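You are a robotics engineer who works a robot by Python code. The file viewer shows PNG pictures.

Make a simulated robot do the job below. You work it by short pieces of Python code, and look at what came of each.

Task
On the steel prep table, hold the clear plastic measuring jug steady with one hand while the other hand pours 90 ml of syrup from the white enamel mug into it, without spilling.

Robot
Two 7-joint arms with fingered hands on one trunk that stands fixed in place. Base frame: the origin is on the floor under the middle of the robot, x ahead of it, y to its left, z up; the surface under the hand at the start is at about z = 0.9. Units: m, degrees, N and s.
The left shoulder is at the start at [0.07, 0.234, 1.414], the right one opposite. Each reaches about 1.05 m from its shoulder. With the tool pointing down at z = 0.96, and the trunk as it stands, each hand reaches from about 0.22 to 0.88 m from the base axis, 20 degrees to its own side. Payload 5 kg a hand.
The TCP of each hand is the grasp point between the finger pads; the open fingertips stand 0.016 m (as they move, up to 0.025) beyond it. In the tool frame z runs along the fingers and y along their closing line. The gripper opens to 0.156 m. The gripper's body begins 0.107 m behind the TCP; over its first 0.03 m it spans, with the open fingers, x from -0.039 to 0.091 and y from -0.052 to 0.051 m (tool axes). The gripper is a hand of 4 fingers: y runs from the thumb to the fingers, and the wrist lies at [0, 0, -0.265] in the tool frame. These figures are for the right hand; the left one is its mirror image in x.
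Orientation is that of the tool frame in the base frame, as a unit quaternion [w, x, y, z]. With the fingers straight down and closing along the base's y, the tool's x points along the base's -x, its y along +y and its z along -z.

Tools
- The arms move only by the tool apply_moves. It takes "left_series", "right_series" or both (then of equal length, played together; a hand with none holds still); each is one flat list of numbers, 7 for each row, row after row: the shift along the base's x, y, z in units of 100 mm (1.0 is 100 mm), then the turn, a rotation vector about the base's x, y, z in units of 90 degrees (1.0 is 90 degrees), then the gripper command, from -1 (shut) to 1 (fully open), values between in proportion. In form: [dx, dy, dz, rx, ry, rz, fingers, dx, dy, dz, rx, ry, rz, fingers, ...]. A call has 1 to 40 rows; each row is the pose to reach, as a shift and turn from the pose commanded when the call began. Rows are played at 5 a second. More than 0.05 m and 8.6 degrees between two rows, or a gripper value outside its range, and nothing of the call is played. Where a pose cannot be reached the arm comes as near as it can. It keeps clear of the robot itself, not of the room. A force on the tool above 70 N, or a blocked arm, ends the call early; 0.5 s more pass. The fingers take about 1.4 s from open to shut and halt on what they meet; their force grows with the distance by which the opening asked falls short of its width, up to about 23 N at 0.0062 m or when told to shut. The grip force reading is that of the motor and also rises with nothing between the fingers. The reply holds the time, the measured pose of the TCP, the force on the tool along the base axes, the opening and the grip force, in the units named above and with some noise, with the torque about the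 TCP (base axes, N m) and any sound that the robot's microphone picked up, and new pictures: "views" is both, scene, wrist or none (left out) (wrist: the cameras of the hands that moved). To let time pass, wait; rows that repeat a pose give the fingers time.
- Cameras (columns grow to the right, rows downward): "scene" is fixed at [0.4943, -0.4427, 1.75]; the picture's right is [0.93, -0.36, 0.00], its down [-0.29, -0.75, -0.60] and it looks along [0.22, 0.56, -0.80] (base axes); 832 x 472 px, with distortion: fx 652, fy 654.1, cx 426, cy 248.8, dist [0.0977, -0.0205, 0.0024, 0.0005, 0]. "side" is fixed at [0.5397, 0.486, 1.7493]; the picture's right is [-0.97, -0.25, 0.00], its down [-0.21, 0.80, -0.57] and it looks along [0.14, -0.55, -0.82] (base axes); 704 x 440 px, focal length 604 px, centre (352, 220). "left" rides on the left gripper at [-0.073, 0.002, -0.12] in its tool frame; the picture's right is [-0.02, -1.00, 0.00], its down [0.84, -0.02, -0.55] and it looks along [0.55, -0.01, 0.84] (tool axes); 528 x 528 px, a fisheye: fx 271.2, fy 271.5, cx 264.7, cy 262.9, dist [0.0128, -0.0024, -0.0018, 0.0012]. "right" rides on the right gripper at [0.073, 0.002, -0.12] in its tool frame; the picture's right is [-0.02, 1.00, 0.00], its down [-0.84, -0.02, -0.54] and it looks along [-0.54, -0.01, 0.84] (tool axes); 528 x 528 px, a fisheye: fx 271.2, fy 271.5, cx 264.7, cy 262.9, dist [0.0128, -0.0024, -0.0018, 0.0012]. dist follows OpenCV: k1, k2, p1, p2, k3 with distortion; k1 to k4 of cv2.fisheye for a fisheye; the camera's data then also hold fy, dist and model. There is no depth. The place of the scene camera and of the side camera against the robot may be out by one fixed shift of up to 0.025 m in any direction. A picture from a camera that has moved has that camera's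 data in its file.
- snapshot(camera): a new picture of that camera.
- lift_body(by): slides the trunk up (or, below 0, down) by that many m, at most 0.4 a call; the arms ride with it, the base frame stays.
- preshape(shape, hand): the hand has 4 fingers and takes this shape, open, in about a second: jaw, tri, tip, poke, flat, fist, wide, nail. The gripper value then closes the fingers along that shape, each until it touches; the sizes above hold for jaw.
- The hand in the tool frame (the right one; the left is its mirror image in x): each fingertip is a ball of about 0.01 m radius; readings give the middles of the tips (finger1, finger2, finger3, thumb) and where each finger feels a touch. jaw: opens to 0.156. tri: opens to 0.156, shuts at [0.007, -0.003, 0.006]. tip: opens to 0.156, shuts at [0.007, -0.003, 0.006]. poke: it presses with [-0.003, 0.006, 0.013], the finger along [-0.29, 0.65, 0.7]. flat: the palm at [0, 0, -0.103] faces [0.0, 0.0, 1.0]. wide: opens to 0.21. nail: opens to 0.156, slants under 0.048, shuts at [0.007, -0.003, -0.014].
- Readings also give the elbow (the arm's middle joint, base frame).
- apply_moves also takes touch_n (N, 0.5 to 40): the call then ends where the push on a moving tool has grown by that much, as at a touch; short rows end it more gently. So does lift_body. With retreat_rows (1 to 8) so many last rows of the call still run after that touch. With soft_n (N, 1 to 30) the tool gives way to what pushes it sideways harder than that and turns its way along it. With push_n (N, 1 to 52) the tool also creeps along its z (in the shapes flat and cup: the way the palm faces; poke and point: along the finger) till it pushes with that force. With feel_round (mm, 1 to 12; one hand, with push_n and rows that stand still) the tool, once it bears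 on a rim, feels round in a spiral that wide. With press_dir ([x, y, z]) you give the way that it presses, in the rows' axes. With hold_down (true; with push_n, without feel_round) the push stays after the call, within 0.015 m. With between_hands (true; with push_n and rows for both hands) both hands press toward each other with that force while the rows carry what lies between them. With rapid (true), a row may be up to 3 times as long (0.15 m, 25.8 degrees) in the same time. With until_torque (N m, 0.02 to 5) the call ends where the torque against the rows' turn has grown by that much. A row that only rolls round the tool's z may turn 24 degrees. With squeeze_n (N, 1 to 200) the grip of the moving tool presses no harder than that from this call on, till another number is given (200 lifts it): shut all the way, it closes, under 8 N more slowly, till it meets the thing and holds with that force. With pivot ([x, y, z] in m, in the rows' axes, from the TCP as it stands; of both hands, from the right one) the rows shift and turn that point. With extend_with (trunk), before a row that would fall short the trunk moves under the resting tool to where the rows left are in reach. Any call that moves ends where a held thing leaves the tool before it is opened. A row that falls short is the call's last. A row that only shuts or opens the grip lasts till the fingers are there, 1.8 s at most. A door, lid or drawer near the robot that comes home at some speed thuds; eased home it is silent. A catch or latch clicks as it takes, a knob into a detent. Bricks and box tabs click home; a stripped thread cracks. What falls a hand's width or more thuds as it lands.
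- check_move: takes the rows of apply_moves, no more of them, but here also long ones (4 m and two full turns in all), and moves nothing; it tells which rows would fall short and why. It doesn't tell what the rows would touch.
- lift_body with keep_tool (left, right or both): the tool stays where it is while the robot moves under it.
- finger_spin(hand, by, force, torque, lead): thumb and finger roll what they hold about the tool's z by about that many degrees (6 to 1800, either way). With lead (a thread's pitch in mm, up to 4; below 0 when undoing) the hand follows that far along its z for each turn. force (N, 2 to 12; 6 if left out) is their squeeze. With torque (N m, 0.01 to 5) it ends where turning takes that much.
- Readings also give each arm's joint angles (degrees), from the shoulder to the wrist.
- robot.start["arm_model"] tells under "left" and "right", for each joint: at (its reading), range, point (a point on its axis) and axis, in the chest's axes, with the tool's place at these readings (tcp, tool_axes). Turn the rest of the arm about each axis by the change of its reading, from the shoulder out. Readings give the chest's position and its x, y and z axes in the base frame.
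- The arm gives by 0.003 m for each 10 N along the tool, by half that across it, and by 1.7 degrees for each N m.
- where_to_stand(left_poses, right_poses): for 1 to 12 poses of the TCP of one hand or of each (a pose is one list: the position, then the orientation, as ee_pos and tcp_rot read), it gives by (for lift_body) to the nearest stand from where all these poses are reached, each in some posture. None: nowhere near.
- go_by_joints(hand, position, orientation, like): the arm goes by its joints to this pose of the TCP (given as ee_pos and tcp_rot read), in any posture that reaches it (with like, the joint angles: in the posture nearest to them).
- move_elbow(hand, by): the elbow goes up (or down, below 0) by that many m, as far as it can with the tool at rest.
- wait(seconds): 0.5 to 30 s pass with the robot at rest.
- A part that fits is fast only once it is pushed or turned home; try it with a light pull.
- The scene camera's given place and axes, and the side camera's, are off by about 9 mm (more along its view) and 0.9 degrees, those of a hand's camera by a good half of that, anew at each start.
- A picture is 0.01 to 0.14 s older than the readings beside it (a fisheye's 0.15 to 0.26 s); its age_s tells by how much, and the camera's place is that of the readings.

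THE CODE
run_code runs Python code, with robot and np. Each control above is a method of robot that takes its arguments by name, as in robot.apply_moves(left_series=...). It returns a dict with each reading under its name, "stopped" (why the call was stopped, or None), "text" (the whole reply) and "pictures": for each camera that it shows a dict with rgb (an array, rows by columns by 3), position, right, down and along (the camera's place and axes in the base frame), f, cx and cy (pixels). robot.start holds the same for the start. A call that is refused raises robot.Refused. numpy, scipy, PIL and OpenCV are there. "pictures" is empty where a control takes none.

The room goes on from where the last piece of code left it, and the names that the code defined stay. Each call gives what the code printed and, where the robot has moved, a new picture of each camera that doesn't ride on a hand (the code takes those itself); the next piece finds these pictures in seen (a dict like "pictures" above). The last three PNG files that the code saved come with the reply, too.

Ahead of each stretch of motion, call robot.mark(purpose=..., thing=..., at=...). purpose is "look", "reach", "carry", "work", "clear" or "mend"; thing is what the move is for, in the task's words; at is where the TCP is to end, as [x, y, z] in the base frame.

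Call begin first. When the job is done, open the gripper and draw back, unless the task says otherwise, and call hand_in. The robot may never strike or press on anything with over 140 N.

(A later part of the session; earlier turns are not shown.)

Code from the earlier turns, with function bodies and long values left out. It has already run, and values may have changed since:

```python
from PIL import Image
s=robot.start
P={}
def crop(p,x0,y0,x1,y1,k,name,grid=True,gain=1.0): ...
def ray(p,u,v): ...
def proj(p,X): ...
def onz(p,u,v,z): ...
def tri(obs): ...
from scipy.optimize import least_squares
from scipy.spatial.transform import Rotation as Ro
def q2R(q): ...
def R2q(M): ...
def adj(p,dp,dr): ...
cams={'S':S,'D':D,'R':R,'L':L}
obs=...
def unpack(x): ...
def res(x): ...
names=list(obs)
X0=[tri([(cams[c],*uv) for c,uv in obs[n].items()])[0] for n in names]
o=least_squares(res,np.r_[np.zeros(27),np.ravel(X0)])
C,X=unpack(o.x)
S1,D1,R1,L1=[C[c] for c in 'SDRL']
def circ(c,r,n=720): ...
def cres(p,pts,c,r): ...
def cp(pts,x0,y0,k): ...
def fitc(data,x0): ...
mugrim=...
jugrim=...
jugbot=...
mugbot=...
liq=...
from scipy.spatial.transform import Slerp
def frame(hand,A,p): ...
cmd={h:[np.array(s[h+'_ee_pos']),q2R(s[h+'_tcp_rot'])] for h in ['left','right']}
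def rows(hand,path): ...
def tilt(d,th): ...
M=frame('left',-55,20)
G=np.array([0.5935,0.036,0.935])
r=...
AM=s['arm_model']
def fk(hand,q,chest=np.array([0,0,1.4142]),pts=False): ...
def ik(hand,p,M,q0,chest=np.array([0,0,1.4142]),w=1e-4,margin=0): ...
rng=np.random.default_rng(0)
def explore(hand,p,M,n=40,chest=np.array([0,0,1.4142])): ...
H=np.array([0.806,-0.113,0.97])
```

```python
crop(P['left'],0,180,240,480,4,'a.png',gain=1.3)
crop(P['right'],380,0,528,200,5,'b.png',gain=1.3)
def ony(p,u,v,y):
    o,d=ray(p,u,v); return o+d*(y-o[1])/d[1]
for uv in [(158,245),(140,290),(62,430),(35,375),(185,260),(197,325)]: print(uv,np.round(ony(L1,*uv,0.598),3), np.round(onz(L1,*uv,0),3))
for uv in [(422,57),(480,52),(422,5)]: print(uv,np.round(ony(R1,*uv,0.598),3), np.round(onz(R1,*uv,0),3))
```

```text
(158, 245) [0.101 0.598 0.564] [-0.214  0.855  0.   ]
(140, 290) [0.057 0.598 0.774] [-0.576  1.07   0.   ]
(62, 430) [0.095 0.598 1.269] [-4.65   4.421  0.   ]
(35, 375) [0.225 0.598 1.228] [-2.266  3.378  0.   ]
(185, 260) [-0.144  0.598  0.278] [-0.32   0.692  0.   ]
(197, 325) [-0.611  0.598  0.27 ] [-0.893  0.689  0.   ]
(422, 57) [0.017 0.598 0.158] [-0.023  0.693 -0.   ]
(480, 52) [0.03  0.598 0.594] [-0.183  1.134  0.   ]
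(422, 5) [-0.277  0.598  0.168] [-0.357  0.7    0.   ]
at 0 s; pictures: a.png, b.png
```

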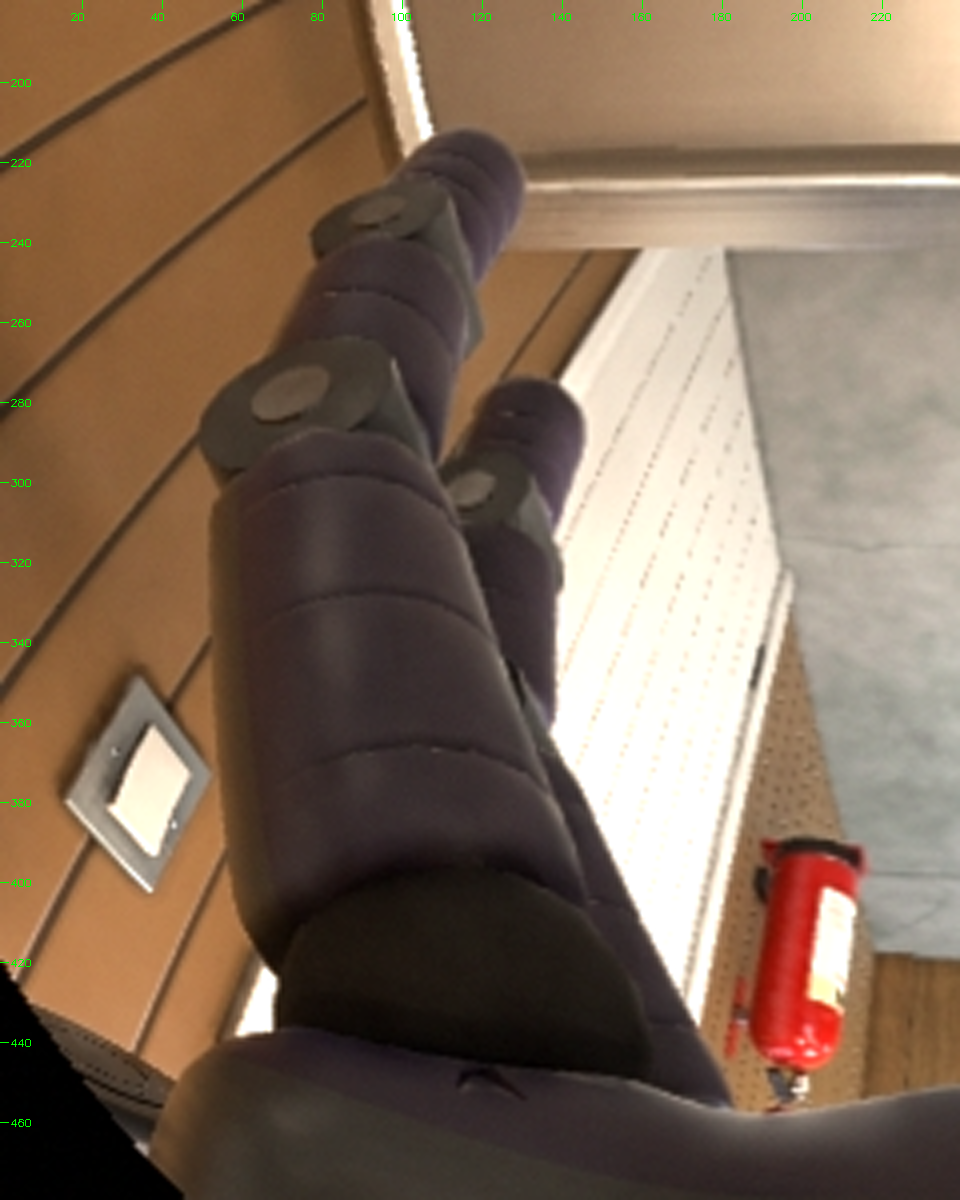

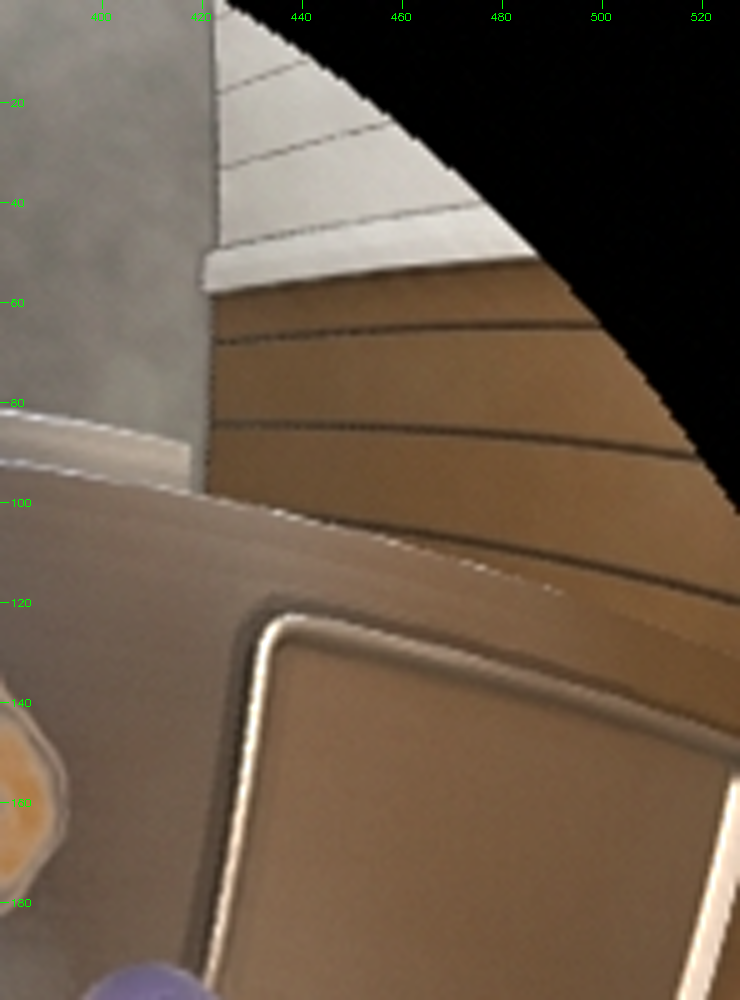

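```python
def track(hand,path,q0,chest,w=2e-4):
    Q=[];q=np.array(q0,float)
    for p,M in path:
        q,e=ik(hand,np.array(p),M,q,chest,w=w); Q.append(np.r_[q,e])
    return np.array(Q)
def interp(a,b,n):
    sl=Slerp([0,1],Ro.from_matrix([a[1],b[1]]))
    return [(np.array(a[0])*(1-t)+np.array(b[0])*t,sl(t).as_matrix()) for t in np.linspace(0,1,n+1)[1:]]
J=np.array([0.795,-0.022,1.033])
qL0=np.array(s['left_joint angles']); qR0=np.array(s['right_joint angles'])
def pourpose(A,d,th,lip,p0=20,hl=0.036,rl=0.044):
    Tm=tilt(d,th); v=np.array([rl*np.cos(np.radians(d)),rl*np.sin(np.radians(d)),hl])
    return (np.array(lip)-Tm@v,Tm@frame('left',A,p0))
np.set_printoptions(suppress=True,linewidth=160)
for dz in [-0.1,-0.2]:
  ch=np.array([0,0,1.4142+dz])
  for Ag,A,d in [(-60,-60,-105),(-60,-30,-75),(-60,-70,-30),(-60,-60,-15)]:
    st=(np.array(s['left_ee_pos'])+[0,0,dz],q2R(s['left_tcp_rot']))
    Mg=frame('left',Ag,20)
    lip=J+[-0.02*np.cos(np.radians(d)),-0.02*np.sin(np.radians(d)),0.05]
    keys=[st,(G-0.04*Mg[:,2]+[0,0,0.08],Mg),(G,Mg),(G+[0.03,0,0.15],Mg),pourpose(A,d,20,lip+[0,0,0.04]),pourpose(A,d,48,lip+[0,0,0.01]),pourpose(A,d,72,lip)]
    path=sum([interp(keys[i],keys[i+1],6) for i in range(len(keys)-1)],[])
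    Q=track('left',path,qL0,ch)
    print(dz,Ag,A,d,'maxstep',np.abs(np.diff(Q[:,:7],axis=0)).max().round(),'err',Q[:,7].max().round(4))
    for q in Q[5::6]:
        Pp=fk('left',q[:7],ch,True)[2]; print('  ',np.round(q[:7]),np.round(Pp[3],2),np.round(Pp[5],2))
```

```text
-0.1 -60 -60 -105 maxstep 47.0 err 0.0008
   [  15.   70.  -45.  116.  -50.   19. -167.] [0.13 0.56 1.18] [0.45 0.28 1.12]
   [  11.   54.  -45.  104.  -58.   21. -172.] [0.14 0.51 1.1 ] [0.47 0.25 1.03]
   [  32.   63.  -50.  111.  -66.   25. -144.] [0.18 0.54 1.17] [0.5  0.25 1.18]
   [  61.   42.  -59.   77.  -84.   45. -142.] [0.32 0.45 1.19] [0.68 0.22 1.25]
   [  74.   40.  -69.   82. -110.   55. -130.] [0.35 0.44 1.25] [0.66 0.15 1.29]
   [  83.   33.  -77.   84. -127.   69. -126.] [0.38 0.4  1.29] [0.63 0.06 1.31]
-0.1 -60 -30 -75 maxstep 47.0 err 0.0008
   [  15.   70.  -45.  116.  -50.   19. -167.] [0.13 0.56 1.18] [0.45 0.28 1.12]
   [  11.   54.  -45.  104.  -58.   21. -172.] [0.14 0.51 1.1 ] [0.47 0.25 1.03]
   [  32.   63.  -50.  111.  -66.   25. -144.] [0.18 0.54 1.17] [0.5  0.25 1.18]
   [  56.   44.  -54.  101. -137.   53.  -77.] [0.31 0.46 1.18] [0.57 0.13 1.25]
   [  69.   34.  -62.   94. -141.   78.  -89.] [0.36 0.41 1.22] [0.59 0.05 1.29]
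   [  79.   22.  -70.   82. -145.   95.  -99.] [0.4  0.33 1.26] [ 0.62 -0.03  1.31]
-0.1 -60 -70 -30 maxstep 47.0 err 0.0009
   [  15.   70.  -45.  116.  -50.   19. -167.] [0.13 0.56 1.18] [0.45 0.28 1.12]
   [  11.   54.  -45.  104.  -58.   21. -172.] [0.14 0.51 1.1 ] [0.47 0.25 1.03]
   [  32.   63.  -50.  111.  -66.   25. -144.] [0.18 0.54 1.17] [0.5  0.25 1.18]
   [  60.   41.  -59.   77.  -68.   60. -134.] [0.32 0.44 1.19] [0.68 0.23 1.25]
   [  75.   29.  -68.   57.  -70.   84. -118.] [0.38 0.38 1.24] [0.76 0.18 1.3 ]
   [  87.    1.  -77.    7.  -70.  109. -122.] [0.42 0.21 1.3 ] [0.84 0.14 1.32]
-0.1 -60 -60 -15 maxstep 47.0 err 0.0008
   [  15.   70.  -45.  116.  -50.   19. -167.] [0.13 0.56 1.18] [0.45 0.28 1.12]
   [  11.   54.  -45.  104.  -58.   21. -172.] [0.14 0.51 1.1 ] [0.47 0.25 1.03]
   [  32.   63.  -50.  111.  -66.   25. -144.] [0.18 0.54 1.17] [0.5  0.25 1.18]
   [  59.   45.  -60.   86.  -75.   49. -119.] [0.31 0.46 1.19] [0.64 0.2  1.25]
   [  71.   34.  -66.   68.  -71.   74. -104.] [0.36 0.41 1.22] [0.72 0.18 1.29]
   [ 80.  17. -71.  37. -66.  96. -99.] [0.41 0.31 1.26] [0.81 0.16 1.31]
-0.2 -60 -60 -105 maxstep 43.0 err 0.0008
   [  38.   79.  -57.  123.  -48.   19. -154.] [0.14 0.57 1.15] [0.45 0.28 1.12]
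   [  33.   67.  -61.  114.  -52.   15. -162.] [0.17 0.55 1.09] [0.47 0.25 1.03]
   [  57.   70.  -64.  115.  -62.   26. -133.] [0.2  0.55 1.14] [0.5  0.25 1.18]
   [  77.   45.  -70.   78.  -76.   47. -137.] [0.34 0.46 1.17] [0.68 0.22 1.25]
   [  91.   41.  -80.   80.  -98.   57. -130.] [0.36 0.44 1.22] [0.66 0.15 1.29]
   [ 100.   33.  -87.   81. -113.   69. -127.] [0.38 0.39 1.27] [0.63 0.06 1.31]
-0.2 -60 -30 -75 maxstep 43.0 err 0.0008
   [  38.   79.  -57.  123.  -48.   19. -154.] [0.14 0.57 1.15] [0.45 0.28 1.12]
   [  33.   67.  -61.  114.  -52.   15. -162.] [0.17 0.55 1.09] [0.47 0.25 1.03]
   [  57.   70.  -64.  115.  -62.   26. -133.] [0.2  0.55 1.14] [0.5  0.25 1.18]
   [  81.   48.  -71.  100. -123.   54.  -72.] [0.33 0.47 1.18] [0.57 0.13 1.25]
   [  92.   36.  -77.   91. -124.   77.  -85.] [0.37 0.41 1.23] [0.59 0.05 1.29]
   [  99.   22.  -84.   78. -126.   93.  -97.] [0.4  0.33 1.27] [ 0.62 -0.03  1.31]
-0.2 -60 -70 -30 maxstep 45.0 err 0.0163
   [  38.   79.  -57.  123.  -48.   19. -154.] [0.14 0.57 1.15] [0.45 0.28 1.12]
   [  33.   67.  -61.  114.  -52.   15. -162.] [0.17 0.55 1.09] [0.47 0.25 1.03]
   [  57.   70.  -64.  115.  -62.   26. -133.] [0.2  0.55 1.14] [0.5  0.25 1.18]
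   [  76.   44.  -70.   78.  -59.   61. -129.] [0.34 0.46 1.16] [0.68 0.23 1.25]
   [  88.   30.  -78.   56.  -59.   86. -115.] [0.39 0.38 1.21] [0.76 0.18 1.3 ]
   [  98.    0. -131.    8.  -15.  112. -120.] [0.42 0.21 1.24] [0.83 0.14 1.32]
-0.2 -60 -60 -15 maxstep 43.0 err 0.0008
   [  38.   79.  -57.  123.  -48.   19. -154.] [0.14 0.57 1.15] [0.45 0.28 1.12]
   [  33.   67.  -61.  114.  -52.   15. -162.] [0.17 0.55 1.09] [0.47 0.25 1.03]
   [  57.   70.  -64.  115.  -62.   26. -133.] [0.2  0.55 1.14] [0.5  0.25 1.18]
   [  76.   48.  -71.   87.  -67.   50. -114.] [0.32 0.47 1.16] [0.64 0.2  1.25]
   [  85.   35.  -77.   67.  -60.   75. -101.] [0.37 0.41 1.2 ] [0.72 0.18 1.29]
   [ 91.  17. -82.  35. -54.  99. -96.] [0.42 0.3  1.22] [0.81 0.16 1.31]
at 0 s; pictures: none, as the robot has not moved
```

```python
for z in [1.44,1.46,1.48,1.5]:
    print(z,'top edge S',np.round(onz(S1,492,0,z),3),np.round(onz(S1,832,425,z),3),'D',np.round(onz(D1,286,0,z),3),np.round(onz(D1,88,398,z),3),'low edge D',np.round(onz(D1,100,412,z),3))
dz=-0.2; ch=np.array([0,0,1.4142+dz])
Wp=np.array([0.70,-0.25,1.07]); WM=frame('right',58,28)
H=np.array([0.806,-0.113,0.962]); HM=frame('right',84,20)
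for qg in ([55,30,-35,70,110,-55,0],[65,45,-60,70,140,-55,-10]):
    qW,e=ik('right',Wp,WM,np.array(qg,float),ch); print('qW',np.round(qW),e)
    for t in np.linspace(0,1,11):
        p,M,Pp,_=fk('right',qR0*(1-t)+qW*t,ch,True); print('  ',np.round(p,2),'z',np.round(M[:,2],2),'wr',np.round(Pp[5],2),'el',np.round(Pp[3],2))
    Q=track('right',interp((Wp,WM),(H-0.06*HM[:,2],HM),5)+interp((H-0.06*HM[:,2],HM),(H,HM),3),qW,ch); print(np.round(Q,3)[[4,7]])
for Ag,A,d in [(-60,-60,-95),(-55,-40,-75)]:
    st=(np.array(s['left_ee_pos'])+[0,0,dz],q2R(s['left_tcp_rot']))
    Mg=frame('left',Ag,30)
    lip=J+[-0.02*np.cos(np.radians(d)),-0.02*np.sin(np.radians(d)),0.05]
    keys=[st,(G-0.07*Mg[:,2]+[0,0,0.04],Mg),(G,Mg),(G+[0.03,0,0.15],Mg),pourpose(A,d,20,lip+[0,0,0.04],30),pourpose(A,d,48,lip+[0,0,0.01],30),pourpose(A,d,72,lip,30)]
    path=sum([interp(keys[i],keys[i+1],6) for i in range(len(keys)-1)],[])
    Q=track('left',path,qL0,ch)
    print(dz,Ag,A,d,'maxstep',np.abs(np.diff(Q[:,:7],axis=0)).max().round(),'err',Q[:,7].max().round(4))
    for q in Q[5::6]:
        Pp=fk('left',q[:7],ch,True)[2]; print('  ',np.round(q[:7]),np.round(Pp[3],2),np.round(Pp[5],2))
```

```text
1.44 top edge S [ 0.7  -0.03  1.44] [ 0.703 -0.399  1.44 ] D [0.694 0.106 1.44 ] [0.688 0.431 1.44 ] low edge D [0.679 0.436 1.44 ]
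1.46 top edge S [ 0.686 -0.057  1.46 ] [ 0.688 -0.402  1.46 ] D [0.683 0.132 1.46 ] [0.678 0.435 1.46 ] low edge D [0.669 0.439 1.46 ]
1.48 top edge S [ 0.671 -0.085  1.48 ] [ 0.674 -0.405  1.48 ] D [0.673 0.158 1.48 ] [0.668 0.439 1.48 ] low edge D [0.66  0.443 1.48 ]
1.5 top edge S [ 0.657 -0.112  1.5  ] [ 0.659 -0.408  1.5  ] D [0.662 0.184 1.5  ] [0.658 0.443 1.5  ] low edge D [0.651 0.447 1.5  ]
qW [ 45.  76. -38. 109. 120. -48.  49.] 8.592682112792586e-05
   [ 0.41 -0.19  1.14] z [ 0. -0. -1.] wr [ 0.41 -0.19  1.4 ] el [ 0.13 -0.5   1.43]
   [ 0.43 -0.12  1.19] z [ 0.03  0.44 -0.9 ] wr [ 0.42 -0.24  1.43] el [ 0.11 -0.52  1.41]
   [ 0.48 -0.09  1.28] z [ 0.15  0.77 -0.62] wr [ 0.43 -0.29  1.45] el [ 0.09 -0.54  1.38]
   [ 0.53 -0.11  1.38] z [ 0.34  0.9  -0.26] wr [ 0.45 -0.35  1.45] el [ 0.08 -0.56  1.35]
   [ 0.6  -0.18  1.46] z [0.54 0.84 0.05] wr [ 0.46 -0.41  1.44] el [ 0.08 -0.57  1.32]
   [ 0.67 -0.28  1.47] z [0.73 0.65 0.22] wr [ 0.47 -0.45  1.42] el [ 0.08 -0.58  1.29]
   [ 0.72 -0.37  1.43] z [0.87 0.44 0.2 ] wr [ 0.49 -0.49  1.38] el [ 0.09 -0.58  1.26]
   [ 0.76 -0.42  1.34] z [0.94 0.33 0.03] wr [ 0.51 -0.51  1.33] el [ 0.1  -0.59  1.23]
   [ 0.77 -0.41  1.23] z [ 0.91  0.37 -0.2 ] wr [ 0.53 -0.51  1.28] el [ 0.11 -0.58  1.2 ]
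   [ 0.75 -0.35  1.13] z [ 0.75  0.53 -0.4 ] wr [ 0.56 -0.49  1.24] el [ 0.14 -0.58  1.18]
   [ 0.7  -0.25  1.07] z [ 0.47  0.75 -0.47] wr [ 0.58 -0.45  1.19] el [ 0.16 -0.57  1.16]
[[ 59.967  35.526 -41.063  56.583 120.8   -80.847  13.441   0.   ]
 [ 59.008  31.68  -42.862  57.572 119.083 -76.082  14.126   0.   ]]
qW [ 69.  80. -64. 109. 127. -44.  45.] 0.00011081682409968268
   [ 0.41 -0.19  1.14] z [ 0. -0. -1.] wr [ 0.41 -0.19  1.4 ] el [ 0.13 -0.5   1.43]
   [ 0.43 -0.13  1.2 ] z [ 0.04  0.44 -0.9 ] wr [ 0.42 -0.24  1.43] el [ 0.1  -0.52  1.41]
   [ 0.48 -0.1   1.29] z [ 0.17  0.77 -0.62] wr [ 0.43 -0.31  1.45] el [ 0.08 -0.54  1.39]
   [ 0.54 -0.13  1.39] z [ 0.36  0.9  -0.25] wr [ 0.44 -0.37  1.45] el [ 0.07 -0.56  1.36]
   [ 0.6  -0.22  1.46] z [0.57 0.82 0.06] wr [ 0.45 -0.43  1.44] el [ 0.06 -0.57  1.32]
   [ 0.66 -0.32  1.47] z [0.75 0.62 0.23] wr [ 0.46 -0.48  1.41] el [ 0.06 -0.58  1.29]
   [ 0.72 -0.4   1.42] z [0.89 0.42 0.21] wr [ 0.48 -0.51  1.37] el [ 0.07 -0.58  1.26]
   [ 0.76 -0.44  1.33] z [0.95 0.32 0.03] wr [ 0.51 -0.53  1.32] el [ 0.08 -0.59  1.24]
   [ 0.77 -0.42  1.22] z [ 0.91  0.37 -0.2 ] wr [ 0.53 -0.52  1.27] el [ 0.11 -0.58  1.22]
   [ 0.75 -0.35  1.13] z [ 0.75  0.54 -0.39] wr [ 0.56 -0.49  1.23] el [ 0.13 -0.58  1.2 ]
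   [ 0.7  -0.25  1.07] z [ 0.47  0.75 -0.47] wr [ 0.58 -0.45  1.19] el [ 0.16 -0.57  1.19]
[[ 68.342  39.534 -59.105  54.648 135.342 -76.328   8.892   0.   ]
 [ 67.314  35.662 -60.446  55.649 134.121 -71.342   9.507   0.   ]]
-0.2 -60 -60 -95 maxstep 30.0 err 0.0004
   [  53.   82.  -68.  122.  -63.   27. -135.] [0.14 0.58 1.18] [0.45 0.29 1.14]
   [  52.   69.  -73.  114.  -75.   23. -130.] [0.2  0.55 1.13] [0.48 0.23 1.07]
   [  67.   67.  -67.  113.  -74.   38. -117.] [0.23 0.55 1.16] [0.51 0.23 1.22]
   [  84.   41.  -72.   76.  -84.   59. -126.] [0.35 0.44 1.19] [0.68 0.19 1.29]
   [  97.   32.  -83.   73. -100.   74. -122.] [0.38 0.39 1.25] [0.67 0.09 1.33]
   [ 104.   20.  -91.   67. -111.   87. -124.] [0.4  0.32 1.3 ] [ 0.66 -0.01  1.33]
-0.2 -55 -40 -75 maxstep 27.0 err 0.0004
   [  56.   83.  -70.  126.  -74.   24. -121.] [0.14 0.58 1.18] [0.43 0.27 1.14]
   [  55.   69.  -75.  116.  -89.   21. -113.] [0.2  0.55 1.13] [0.46 0.22 1.07]
   [  68.   68.  -67.  116.  -83.   37. -106.] [0.22 0.55 1.17] [0.49 0.22 1.22]
   [  86.   44.  -73.   90. -105.   61.  -90.] [0.34 0.46 1.2 ] [0.61 0.14 1.29]
   [  97.   29.  -81.   77. -110.   84.  -96.] [0.39 0.38 1.26] [0.64 0.04 1.33]
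   [ 103.   13.  -89.   61. -115.   99. -107.] [0.41 0.28 1.29] [ 0.67 -0.06  1.33]
at 0 s; pictures: none, as the robot has not moved
```

```python
for dz in [-0.1,-0.15,-0.2]:
    ch=np.array([0,0,1.4142+dz])
    for A,p in [(80,20),(84,20),(84,15)]:
        for j3 in [-90,-110,-130]:
            q0=np.array([90,35,j3,50,-j3-100,75,160.])
            M=frame('right',A,p)
            def f(q):
                a,B=fk('right',q,ch); return np.r_[(a-H)*5,Ro.from_matrix(B@M.T).as_rotvec(),0.01*(q[2]-j3)]
            o=least_squares(f,q0); print(dz,A,p,np.round(o.x),round(o.cost,6),np.round(fk('right',o.x,ch,True)[2][3],2))
for dz in [-0.1,-0.2]:
  for name,keys in {'direct':[(np.array([0.70,-0.25,1.07]),frame('right',65,22))],
                  'out':[(np.array([0.55,-0.25,1.08]),Ro.from_rotvec([0.8,0,0]).as_matrix()@cmd['right'][1]),(np.array([0.72,-0.25,1.03]),frame('right',75,20))]}.items():
    path=[(p-[0,0,dz],M,0) for p,M in keys+[(H-0.06*HM[:,2],HM),(H,HM)]]
    print(dz,name,robot.check_move(right_series=rows('right',path))['text'].split('\n')[0])
```

```text
-0.1 80 20 [ 64.  32. -90.  38. -15.  67. 160.] 0.0 [ 0.35 -0.39  1.18]
-0.1 80 20 [  72.   33. -110.   42.    4.   64.  154.] 0.0 [ 0.36 -0.4   1.21]
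-0.1 80 20 [  80.   31. -130.   46.   23.   64.  148.] 0.0 [ 0.38 -0.39  1.24]
-0.1 84 20 [ 65.  26. -90.  27. -16.  75. 158.] 0.0 [ 0.37 -0.36  1.17]
-0.1 84 20 [  71.   27. -110.   31.    3.   73.  154.] 0.0 [ 0.37 -0.37  1.2 ]
-0.1 84 20 [  77.   26. -130.   35.   21.   72.  149.] 0.0 [ 0.38 -0.37  1.22]
-0.1 84 15 [ 63.  21. -90.  18. -11.  81. 155.] 0.0 [ 0.37 -0.33  1.16]
-0.1 84 15 [  68.   23. -110.   24.    8.   78.  152.] 0.0 [ 0.38 -0.34  1.18]
-0.1 84 15 [  74.   23. -130.   29.   27.   77.  147.] 0.0 [ 0.38 -0.35  1.2 ]
-0.15 80 20 [ 68.  36. -90.  46. -16.  64. 165.] 0.0 [ 0.35 -0.42  1.15]
-0.15 80 20 [  77.   37. -110.   49.    2.   62.  158.] 0.0 [ 0.36 -0.42  1.19]
-0.15 80 20 [  86.   35. -130.   53.   20.   62.  151.] 0.0 [ 0.37 -0.41  1.22]
-0.15 84 20 [ 68.  32. -90.  37. -17.  72. 163.] 0.0 [ 0.36 -0.39  1.15]
-0.15 84 20 [  76.   32. -110.   41.    1.   70.  158.] 0.0 [ 0.37 -0.4   1.18]
-0.15 84 20 [  84.   31. -130.   45.   19.   69.  152.] 0.0 [ 0.38 -0.39  1.21]
-0.15 84 15 [ 67.  30. -90.  34. -12.  75. 160.] 0.0 [ 0.36 -0.38  1.14]
-0.15 84 15 [  74.   31. -110.   38.    6.   73.  154.] 0.0 [ 0.37 -0.39  1.16]
-0.15 84 15 [  81.   30. -130.   42.   25.   72.  149.] 0.0 [ 0.38 -0.38  1.2 ]
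-0.2 80 20 [ 72.  39. -90.  51. -18.  64. 169.] 0.0 [ 0.35 -0.43  1.12]
-0.2 80 20 [  82.   40. -110.   54.   -0.   61.  163.] 0.0 [ 0.35 -0.44  1.16]
-0.2 80 20 [  92.   37. -130.   58.   18.   61.  155.] 0.0 [ 0.36 -0.43  1.2 ]
-0.2 84 20 [ 72.  35. -90.  44. -18.  71. 168.] 0.0 [ 0.36 -0.41  1.12]
-0.2 84 20 [  81.   36. -110.   47.   -1.   68.  162.] 0.0 [ 0.37 -0.41  1.15]
-0.2 84 20 [  90.   34. -130.   51.   17.   67.  155.] 0.0 [ 0.38 -0.41  1.19]
-0.2 84 15 [ 70.  34. -90.  42. -13.  72. 164.] 0.0 [ 0.36 -0.4   1.11]
-0.2 84 15 [  79.   35. -110.   45.    5.   70.  158.] 0.0 [ 0.37 -0.41  1.14]
-0.2 84 15 [  88.   33. -130.   49.   23.   70.  151.] 0.0 [ 0.38 -0.4   1.18]
-0.1 direct right hand would fall short: row 2, 3 (row 2: joint 1, 2 at its end (1 is at the shoulder); short by 0.077 m and 10.0 degrees; another posture of the arm reaches the last pose; with extend_with the robot looks for a place from which the rows are in reach)
-0.1 out right hand would fall short: row 3, 4 (row 3: joint 1, 2 at its end (1 is at the shoulder); short by 0.104 m and 9.0 degrees; another posture of the arm reaches the last pose; with extend_with the robot looks for a place from which the rows are in reach)
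-0.2 direct right hand would fall short: row 2, 3 (row 2: joint 1, 2 at its end (1 is at the shoulder); short by 0.034 m and 4.0 degrees; another posture of the arm reaches the last pose; with extend_with the robot looks for a place from which the rows are in reach)
-0.2 out right hand would fall short: row 3, 4 (row 3: joint 1, 2 at its end (1 is at the shoulder); short by 0.042 m and 3.0 degrees; another posture of the arm reaches the last pose; with extend_with the robot looks for a place from which the rows are in reach)
at 0 s; pictures: scene, side
```

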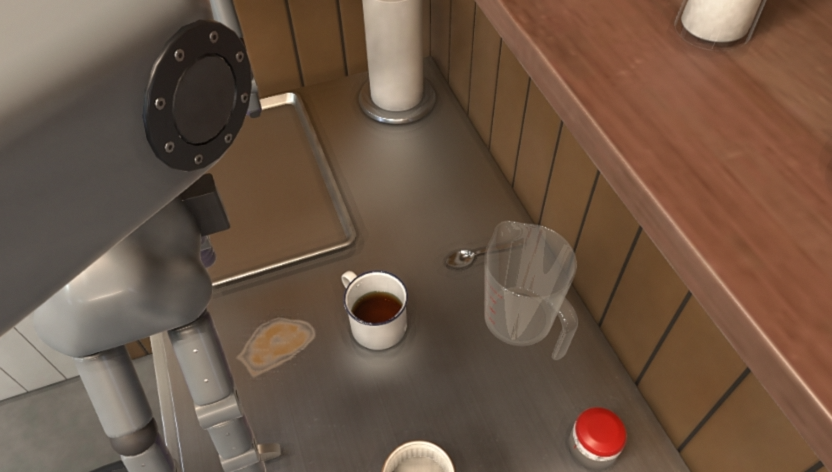

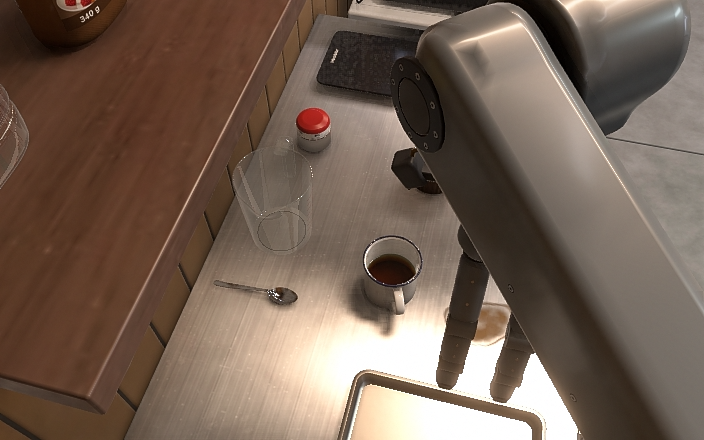

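```python
dz=-0.15; ch=np.array([0,0,1.4142+dz])
def ikj3(hand,p,M,q0,j3,ch):
    def f(q):
        a,B=fk(hand,q,ch); return np.r_[(a-p)*5,Ro.from_matrix(B@M.T).as_rotvec(),0.01*(q[2]-j3)]
    o=least_squares(f,q0); return o.x
for Wp,WM in [(np.array([0.75,-0.22,1.04]),frame('right',76,22)),(np.array([0.72,-0.21,1.06]),frame('right',72,25))]:
  for j3 in [-95,-110]:
    qW=ikj3('right',Wp,WM,np.array([85,55,j3,80,0,50,155.]),j3,ch); print('qW',np.round(qW))
    for t in np.linspace(0,1,9):
        p,M,Pp,_=fk('right',qR0*(1-t)+qW*t,ch,True); print('  ',np.round(p,2),'z',np.round(M[:,2],2),'wr',np.round(Pp[5],2),'el',np.round(Pp[3],2))
# left: rows from start, trunk emulated
Mg=frame('left',-55,30)
for A,d in [(-55,-90),(-40,-75)]:
    lip=J+[-0.02*np.cos(np.radians(d)),-0.02*np.sin(np.radians(d)),0.05]
    keys=[(G-0.07*Mg[:,2]+[0,0,0.04],Mg),(G,Mg),(G+[0.03,0,0.15],Mg),pourpose(A,d,20,lip+[0,0,0.04],30),pourpose(A,d,48,lip+[0,0,0.01],30),pourpose(A,d,75,lip,30)]
    keys=keys+keys[-2::-1]
    print(robot.check_move(left_series=rows('left',[(p-[0,0,dz],M,0) for p,M in keys[:8]]))['text'].split('\n')[0])
```

```text
qW [ 76.  59. -95.  68. -16.  62. 170.]
   [ 0.41 -0.19  1.19] z [ 0. -0. -1.] wr [ 0.41 -0.19  1.45] el [ 0.13 -0.5   1.48]
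   [ 0.46 -0.23  1.22] z [ 0.05  0.26 -0.97] wr [ 0.45 -0.3   1.47] el [ 0.09 -0.54  1.44]
   [ 0.5  -0.28  1.23] z [ 0.13  0.49 -0.86] wr [ 0.47 -0.41  1.46] el [ 0.07 -0.56  1.39]
   [ 0.54 -0.32  1.22] z [ 0.2   0.67 -0.71] wr [ 0.49 -0.5   1.41] el [ 0.07 -0.58  1.33]
   [ 0.58 -0.34  1.19] z [ 0.25  0.79 -0.55] wr [ 0.51 -0.55  1.34] el [ 0.09 -0.59  1.28]
   [ 0.62 -0.33  1.15] z [ 0.27  0.86 -0.42] wr [ 0.55 -0.56  1.27] el [ 0.13 -0.58  1.24]
   [ 0.67 -0.3   1.11] z [ 0.27  0.9  -0.34] wr [ 0.6  -0.54  1.2 ] el [ 0.17 -0.57  1.21]
   [ 0.71 -0.26  1.07] z [ 0.25  0.91 -0.32] wr [ 0.65 -0.5   1.16] el [ 0.22 -0.55  1.2 ]
   [ 0.75 -0.22  1.04] z [ 0.22  0.9  -0.37] wr [ 0.69 -0.46  1.14] el [ 0.27 -0.52  1.21]
qW [  86.   59. -110.   70.   -7.   60.  166.]
   [ 0.41 -0.19  1.19] z [ 0. -0. -1.] wr [ 0.41 -0.19  1.45] el [ 0.13 -0.5   1.48]
   [ 0.46 -0.23  1.22] z [ 0.04  0.28 -0.96] wr [ 0.45 -0.31  1.47] el [ 0.09 -0.54  1.44]
   [ 0.49 -0.28  1.23] z [ 0.11  0.53 -0.84] wr [ 0.47 -0.42  1.45] el [ 0.07 -0.56  1.39]
   [ 0.53 -0.31  1.22] z [ 0.19  0.72 -0.67] wr [ 0.48 -0.5   1.4 ] el [ 0.07 -0.58  1.33]
   [ 0.58 -0.33  1.19] z [ 0.23  0.84 -0.49] wr [ 0.51 -0.55  1.32] el [ 0.09 -0.59  1.28]
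   [ 0.62 -0.32  1.15] z [ 0.25  0.9  -0.35] wr [ 0.56 -0.56  1.25] el [ 0.13 -0.58  1.24]
   [ 0.67 -0.29  1.11] z [ 0.24  0.93 -0.28] wr [ 0.6  -0.53  1.18] el [ 0.18 -0.57  1.22]
   [ 0.71 -0.25  1.07] z [ 0.23  0.93 -0.29] wr [ 0.65 -0.49  1.15] el [ 0.23 -0.54  1.22]
   [ 0.75 -0.22  1.04] z [ 0.22  0.9  -0.37] wr [ 0.69 -0.46  1.14] el [ 0.28 -0.52  1.24]
qW [ 79.  67. -95.  82. -22.  53. 178.]
   [ 0.41 -0.19  1.19] z [ 0. -0. -1.] wr [ 0.41 -0.19  1.45] el [ 0.13 -0.5   1.48]
   [ 0.45 -0.23  1.21] z [ 0.06  0.23 -0.97] wr [ 0.44 -0.29  1.47] el [ 0.09 -0.53  1.45]
   [ 0.49 -0.27  1.22] z [ 0.14  0.45 -0.88] wr [ 0.46 -0.39  1.46] el [ 0.07 -0.56  1.4 ]
   [ 0.53 -0.3   1.22] z [ 0.22  0.62 -0.76] wr [ 0.47 -0.46  1.42] el [ 0.07 -0.58  1.35]
   [ 0.57 -0.31  1.2 ] z [ 0.28  0.74 -0.62] wr [ 0.49 -0.51  1.36] el [ 0.08 -0.58  1.3 ]
   [ 0.61 -0.31  1.17] z [ 0.3   0.81 -0.49] wr [ 0.53 -0.53  1.3 ] el [ 0.11 -0.58  1.26]
   [ 0.65 -0.28  1.13] z [ 0.31  0.86 -0.41] wr [ 0.57 -0.51  1.24] el [ 0.14 -0.58  1.23]
   [ 0.69 -0.25  1.1 ] z [ 0.29  0.87 -0.39] wr [ 0.61 -0.48  1.2 ] el [ 0.19 -0.56  1.22]
   [ 0.72 -0.21  1.06] z [ 0.28  0.86 -0.42] wr [ 0.65 -0.44  1.17] el [ 0.24 -0.54  1.23]
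qW [  90.   66. -110.   83.  -14.   51.  174.]
   [ 0.41 -0.19  1.19] z [ 0. -0. -1.] wr [ 0.41 -0.19  1.45] el [ 0.13 -0.5   1.48]
   [ 0.45 -0.23  1.21] z [ 0.05  0.25 -0.97] wr [ 0.44 -0.29  1.47] el [ 0.09 -0.54  1.45]
   [ 0.49 -0.27  1.22] z [ 0.13  0.48 -0.87] wr [ 0.45 -0.4   1.45] el [ 0.06 -0.56  1.4 ]
   [ 0.52 -0.3   1.22] z [ 0.21  0.66 -0.72] wr [ 0.47 -0.47  1.41] el [ 0.06 -0.58  1.34]
   [ 0.56 -0.31  1.2 ] z [ 0.27  0.78 -0.56] wr [ 0.49 -0.51  1.35] el [ 0.07 -0.59  1.3 ]
   [ 0.6  -0.3   1.17] z [ 0.29  0.85 -0.43] wr [ 0.53 -0.52  1.28] el [ 0.11 -0.58  1.26]
   [ 0.65 -0.27  1.13] z [ 0.29  0.89 -0.36] wr [ 0.57 -0.5   1.23] el [ 0.15 -0.58  1.24]
   [ 0.68 -0.23  1.1 ] z [ 0.28  0.89 -0.36] wr [ 0.61 -0.47  1.19] el [ 0.19 -0.56  1.24]
   [ 0.72 -0.21  1.06] z [ 0.28  0.86 -0.42] wr [ 0.65 -0.44  1.17] el [ 0.24 -0.54  1.25]
every row is in reach
every row is in reach
at 0 s; pictures: scene, side
```

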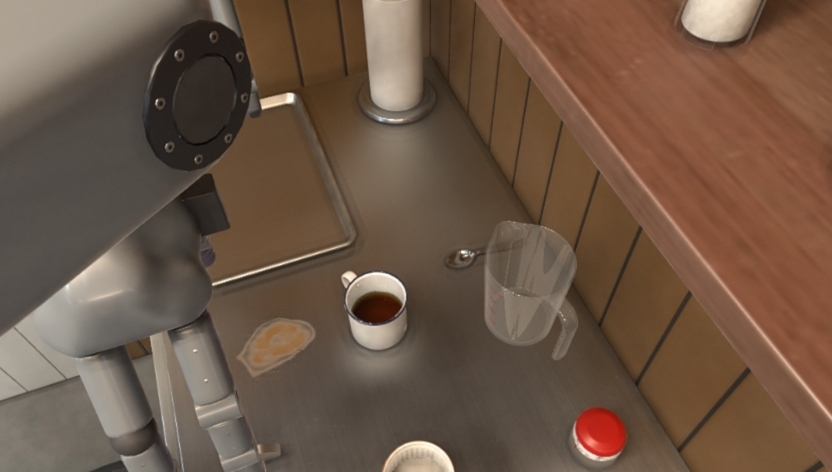

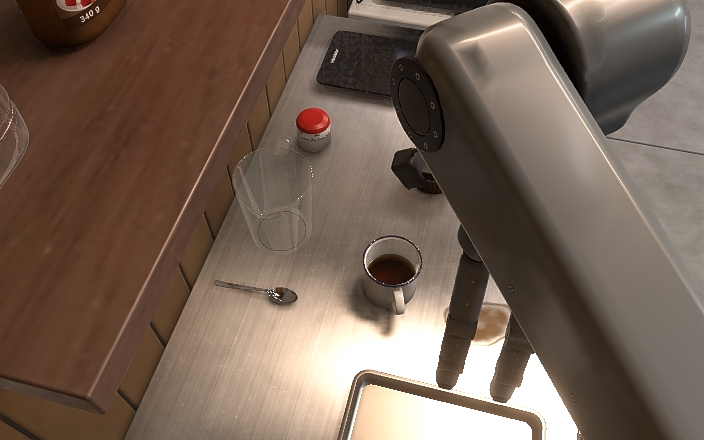

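```python
print('microwave',onz(R1,70,250,0.891),onz(R1,88,310,0.891),onz(R1,58,177,1.15),onz(R1,58,177,1.0))
def show(r,hands=('left','right')):
    print('t',r['time_s'],'stopped',r['stopped'],'chest',r.get('chest position'))
    for h in hands:
        if h+'_ee_pos' in r:
            print(h,r[h+'_ee_pos'],r[h+'_tcp_rot'],'F',r[h+'_ft_force'],'T',r[h+'_wrist_torque'],'gap',r[h+'_finger_gap'],'gf',r[h+'_gripper_force'],'q',r[h+'_joint angles'],'el',r[h+'_elbow'])
def snap(c):
    r=robot.snapshot(camera=c); p=r['pictures'][c]; return p
robot.mark(purpose='reach',thing='clear plastic measuring jug',at=[0.806,-0.113,0.962])
r=robot.lift_body(by=-0.15); show(r); r1=r
PA={c:snap(c) for c in ['left','right']}
Wp=np.array([0.75,-0.22,1.04]); WM=frame('right',76,20)
qW=ikj3('right',Wp,WM,np.array([85,55,-115,80,0,50,155.]),-115,ch); print(qW)
r=robot.go_by_joints(hand='right',position=Wp.tolist(),orientation=R2q(WM),like=[float(v) for v in qW]); show(r); r2=r
cmd['right']=[Wp.copy(),WM.copy()]
cmd['left'][0]=cmd['left'][0]+[0,0,-0.15]
PB={c:snap(c) for c in ['left','right','scene','side']}
Image.fromarray(PA['right']['rgb']).save('a.png');Image.fromarray(PB['right']['rgb']).save('b.png');Image.fromarray(PB['left']['rgb']).save('c.png')
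```

```text
microwave [ 0.6482726  -0.75122203  0.891     ] [ 0.88103831 -0.7897628   0.891     ] [ 0.3905863  -0.46906097  1.15      ] [ 0.41538301 -0.60764444  1.        ]
t 2.4 stopped None chest [-0.0008, -0.0009, 1.2658]
left [0.487, 0.2202, 1.1246] [0.001, 0.0, 1.0, 0.0] F [0.0, -0.8, 0.5] T [0.0, 0.02, 0.0] gap 0.1557 gf 0.1 q [81.6, 65.3, -64.0, 113.2, -85.9, 108.2, -42.3] el [0.2443, 0.5383, 1.2573]
right [0.4112, -0.1869, 1.1907] [0.001, 0.002, 1.0, 0.0] F [-0.1, -0.7, 0.8] T [-0.02, -0.01, 0.02] gap 0.1559 gf 0.1 q [-8.1, 127.4, 28.0, 123.0, -50.1, 82.9, 132.7] el [0.1308, -0.5018, 1.4846]
[  88.38520402   58.21655206 -115.           70.53784731   -1.06507915   60.03704461  161.920506  ]
t 8.4 stopped None chest [0.001, 0.0008, 1.2704]
left [0.4871, 0.2206, 1.1244] [0.0, 0.0, 1.0, 0.0] F [-0.2, -0.1, -0.4] T [0.02, 0.01, 0.02] gap 0.1557 gf 0.1 q [79.6, 65.2, -62.3, 113.5, -86.7, 108.4, -42.3] el [0.2446, 0.5412, 1.2533]
right [0.7494, -0.2202, 1.0399] [-0.354, 0.644, 0.505, 0.453] F [0.2, 0.9, 0.1] T [0.0, -0.05, -0.02] gap 0.1559 gf 0.1 q [85.9, 58.2, -112.2, 69.9, -2.4, 60.3, 162.0] el [0.2805, -0.5162, 1.2425]
at 8 s; pictures: scene, side, a.png, b.png, c.png
```

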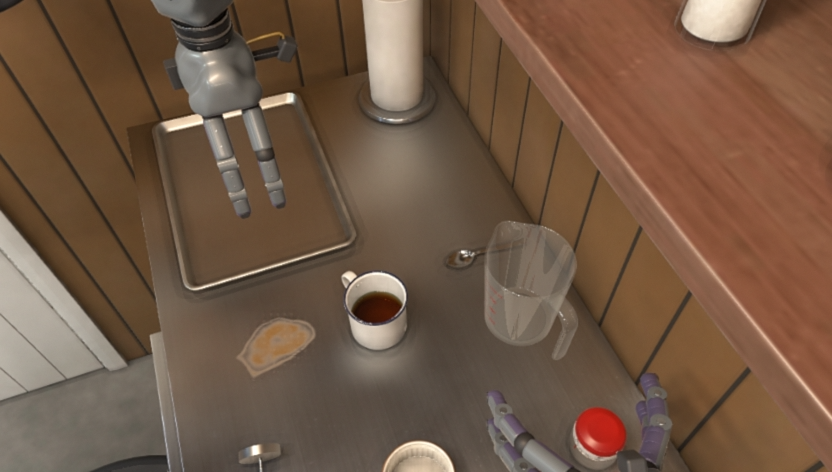

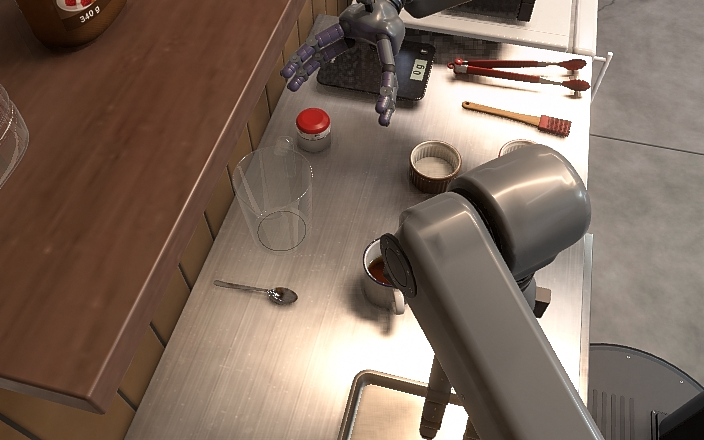

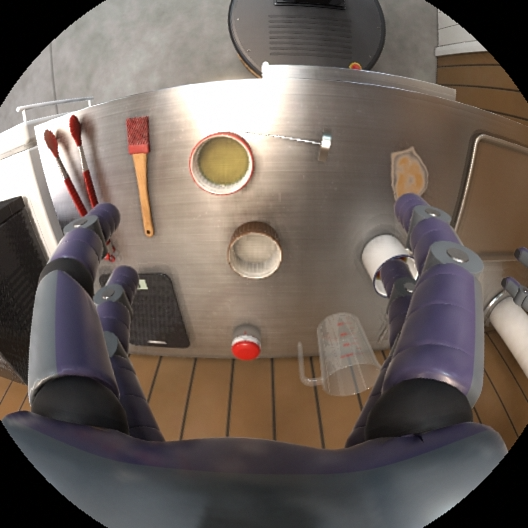

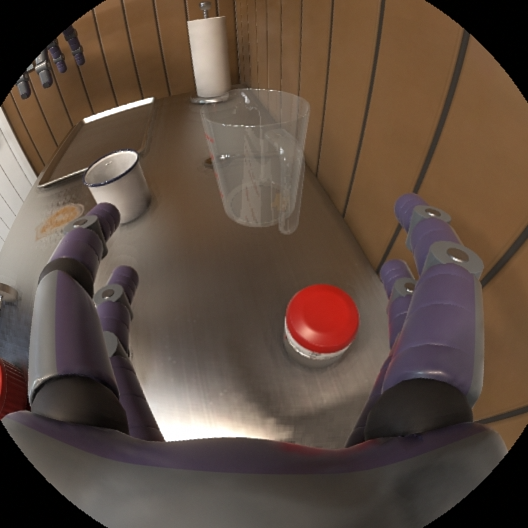

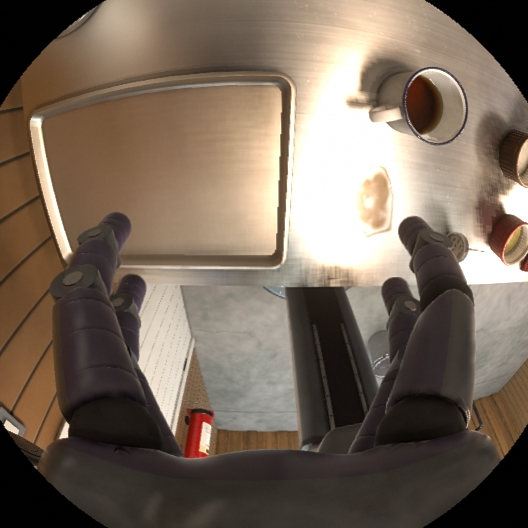

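```python
crop(PB['right'],180,70,330,250,6,'a.png',gain=1.4)
crop(PB['scene'],140,0,320,230,4,'b.png',gain=1.3)
crop(PA['right'],280,290,400,410,8,'c.png',gain=1.3)
```

```text
at 8 s; pictures: a.png, b.png, c.png
```

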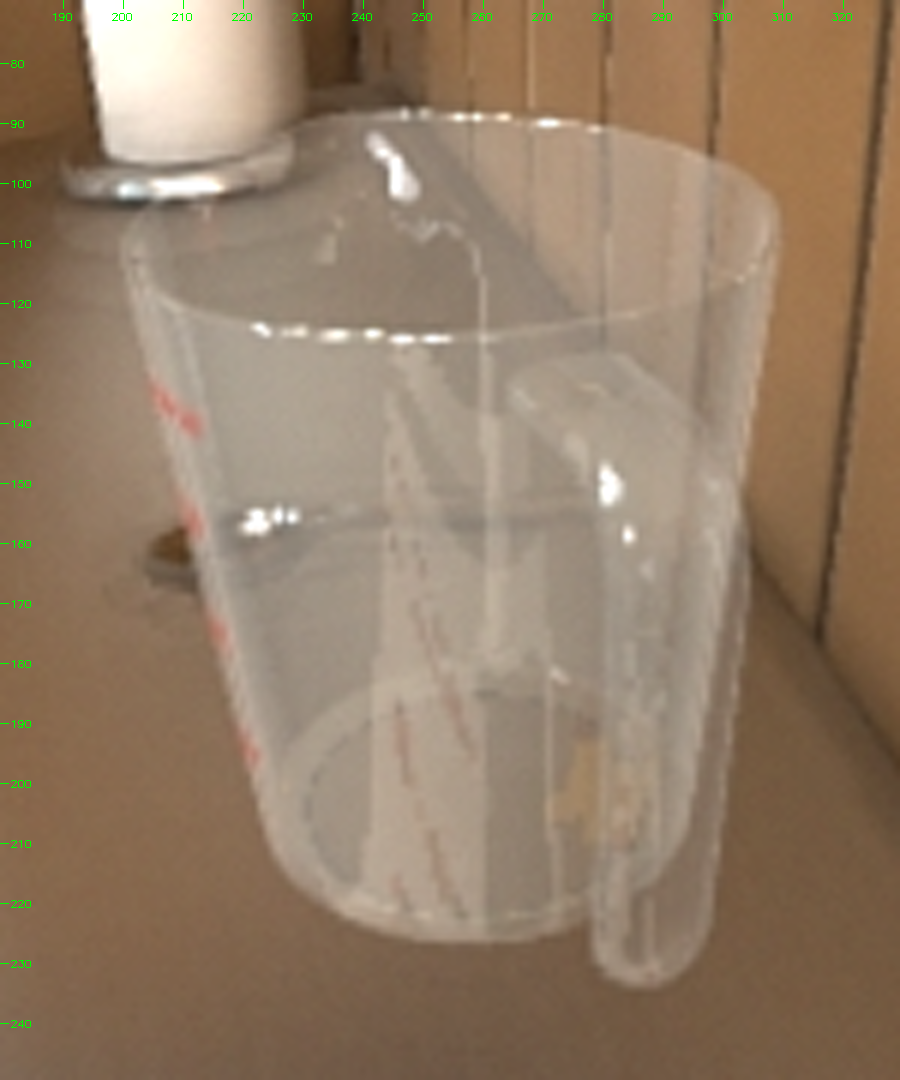

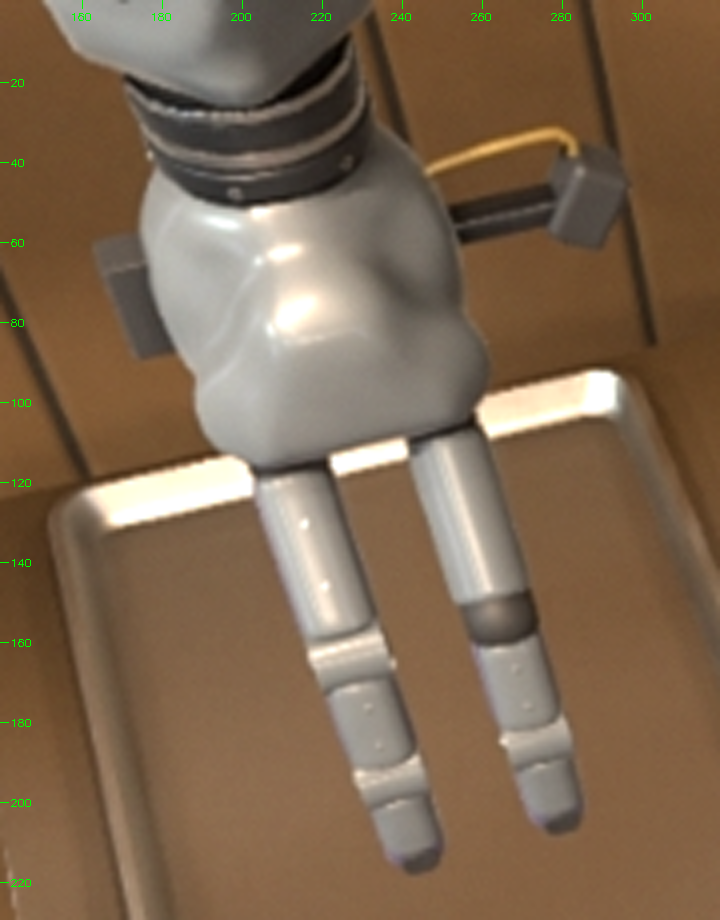

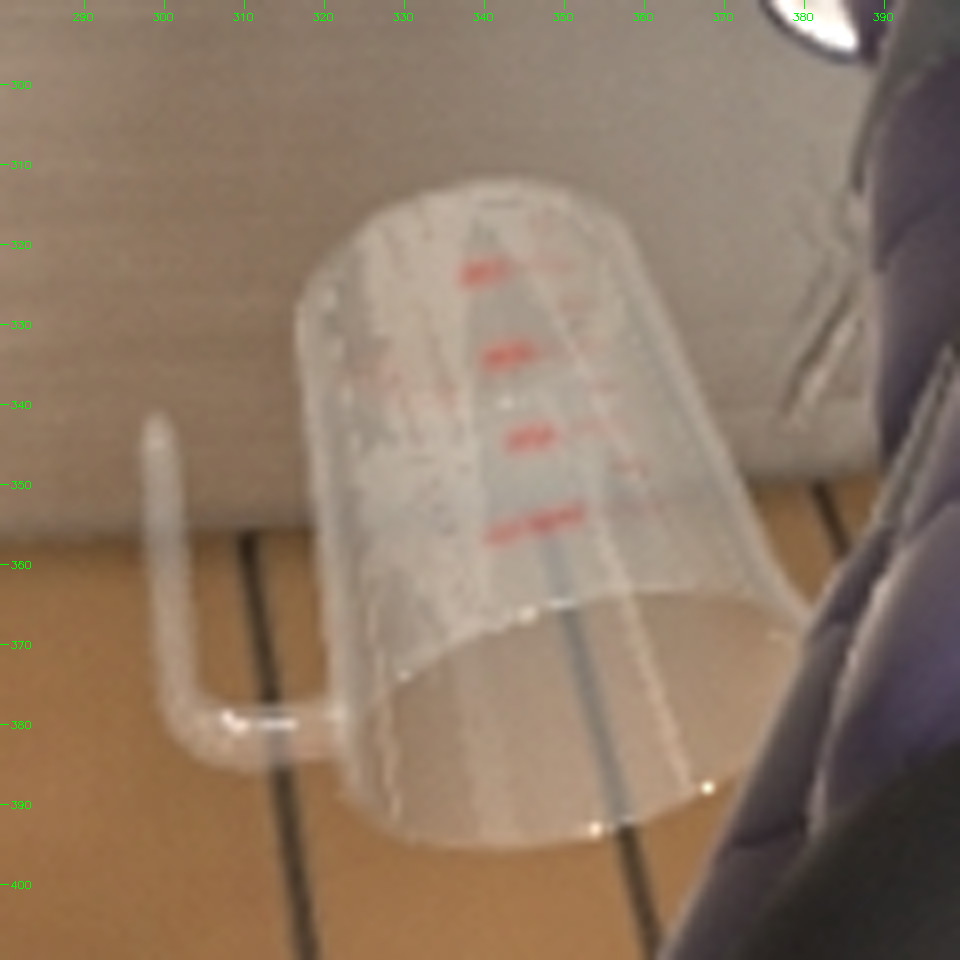

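```python
crop(PB['left'],360,50,480,160,8,'a.png',gain=1.0)
crop(PB['side'],260,0,440,150,5,'b.png',gain=1.3)
crop(PB['right'],60,130,170,240,8,'c.png',gain=1.3)
```

```text
at 8 s; pictures: a.png, b.png, c.png
```

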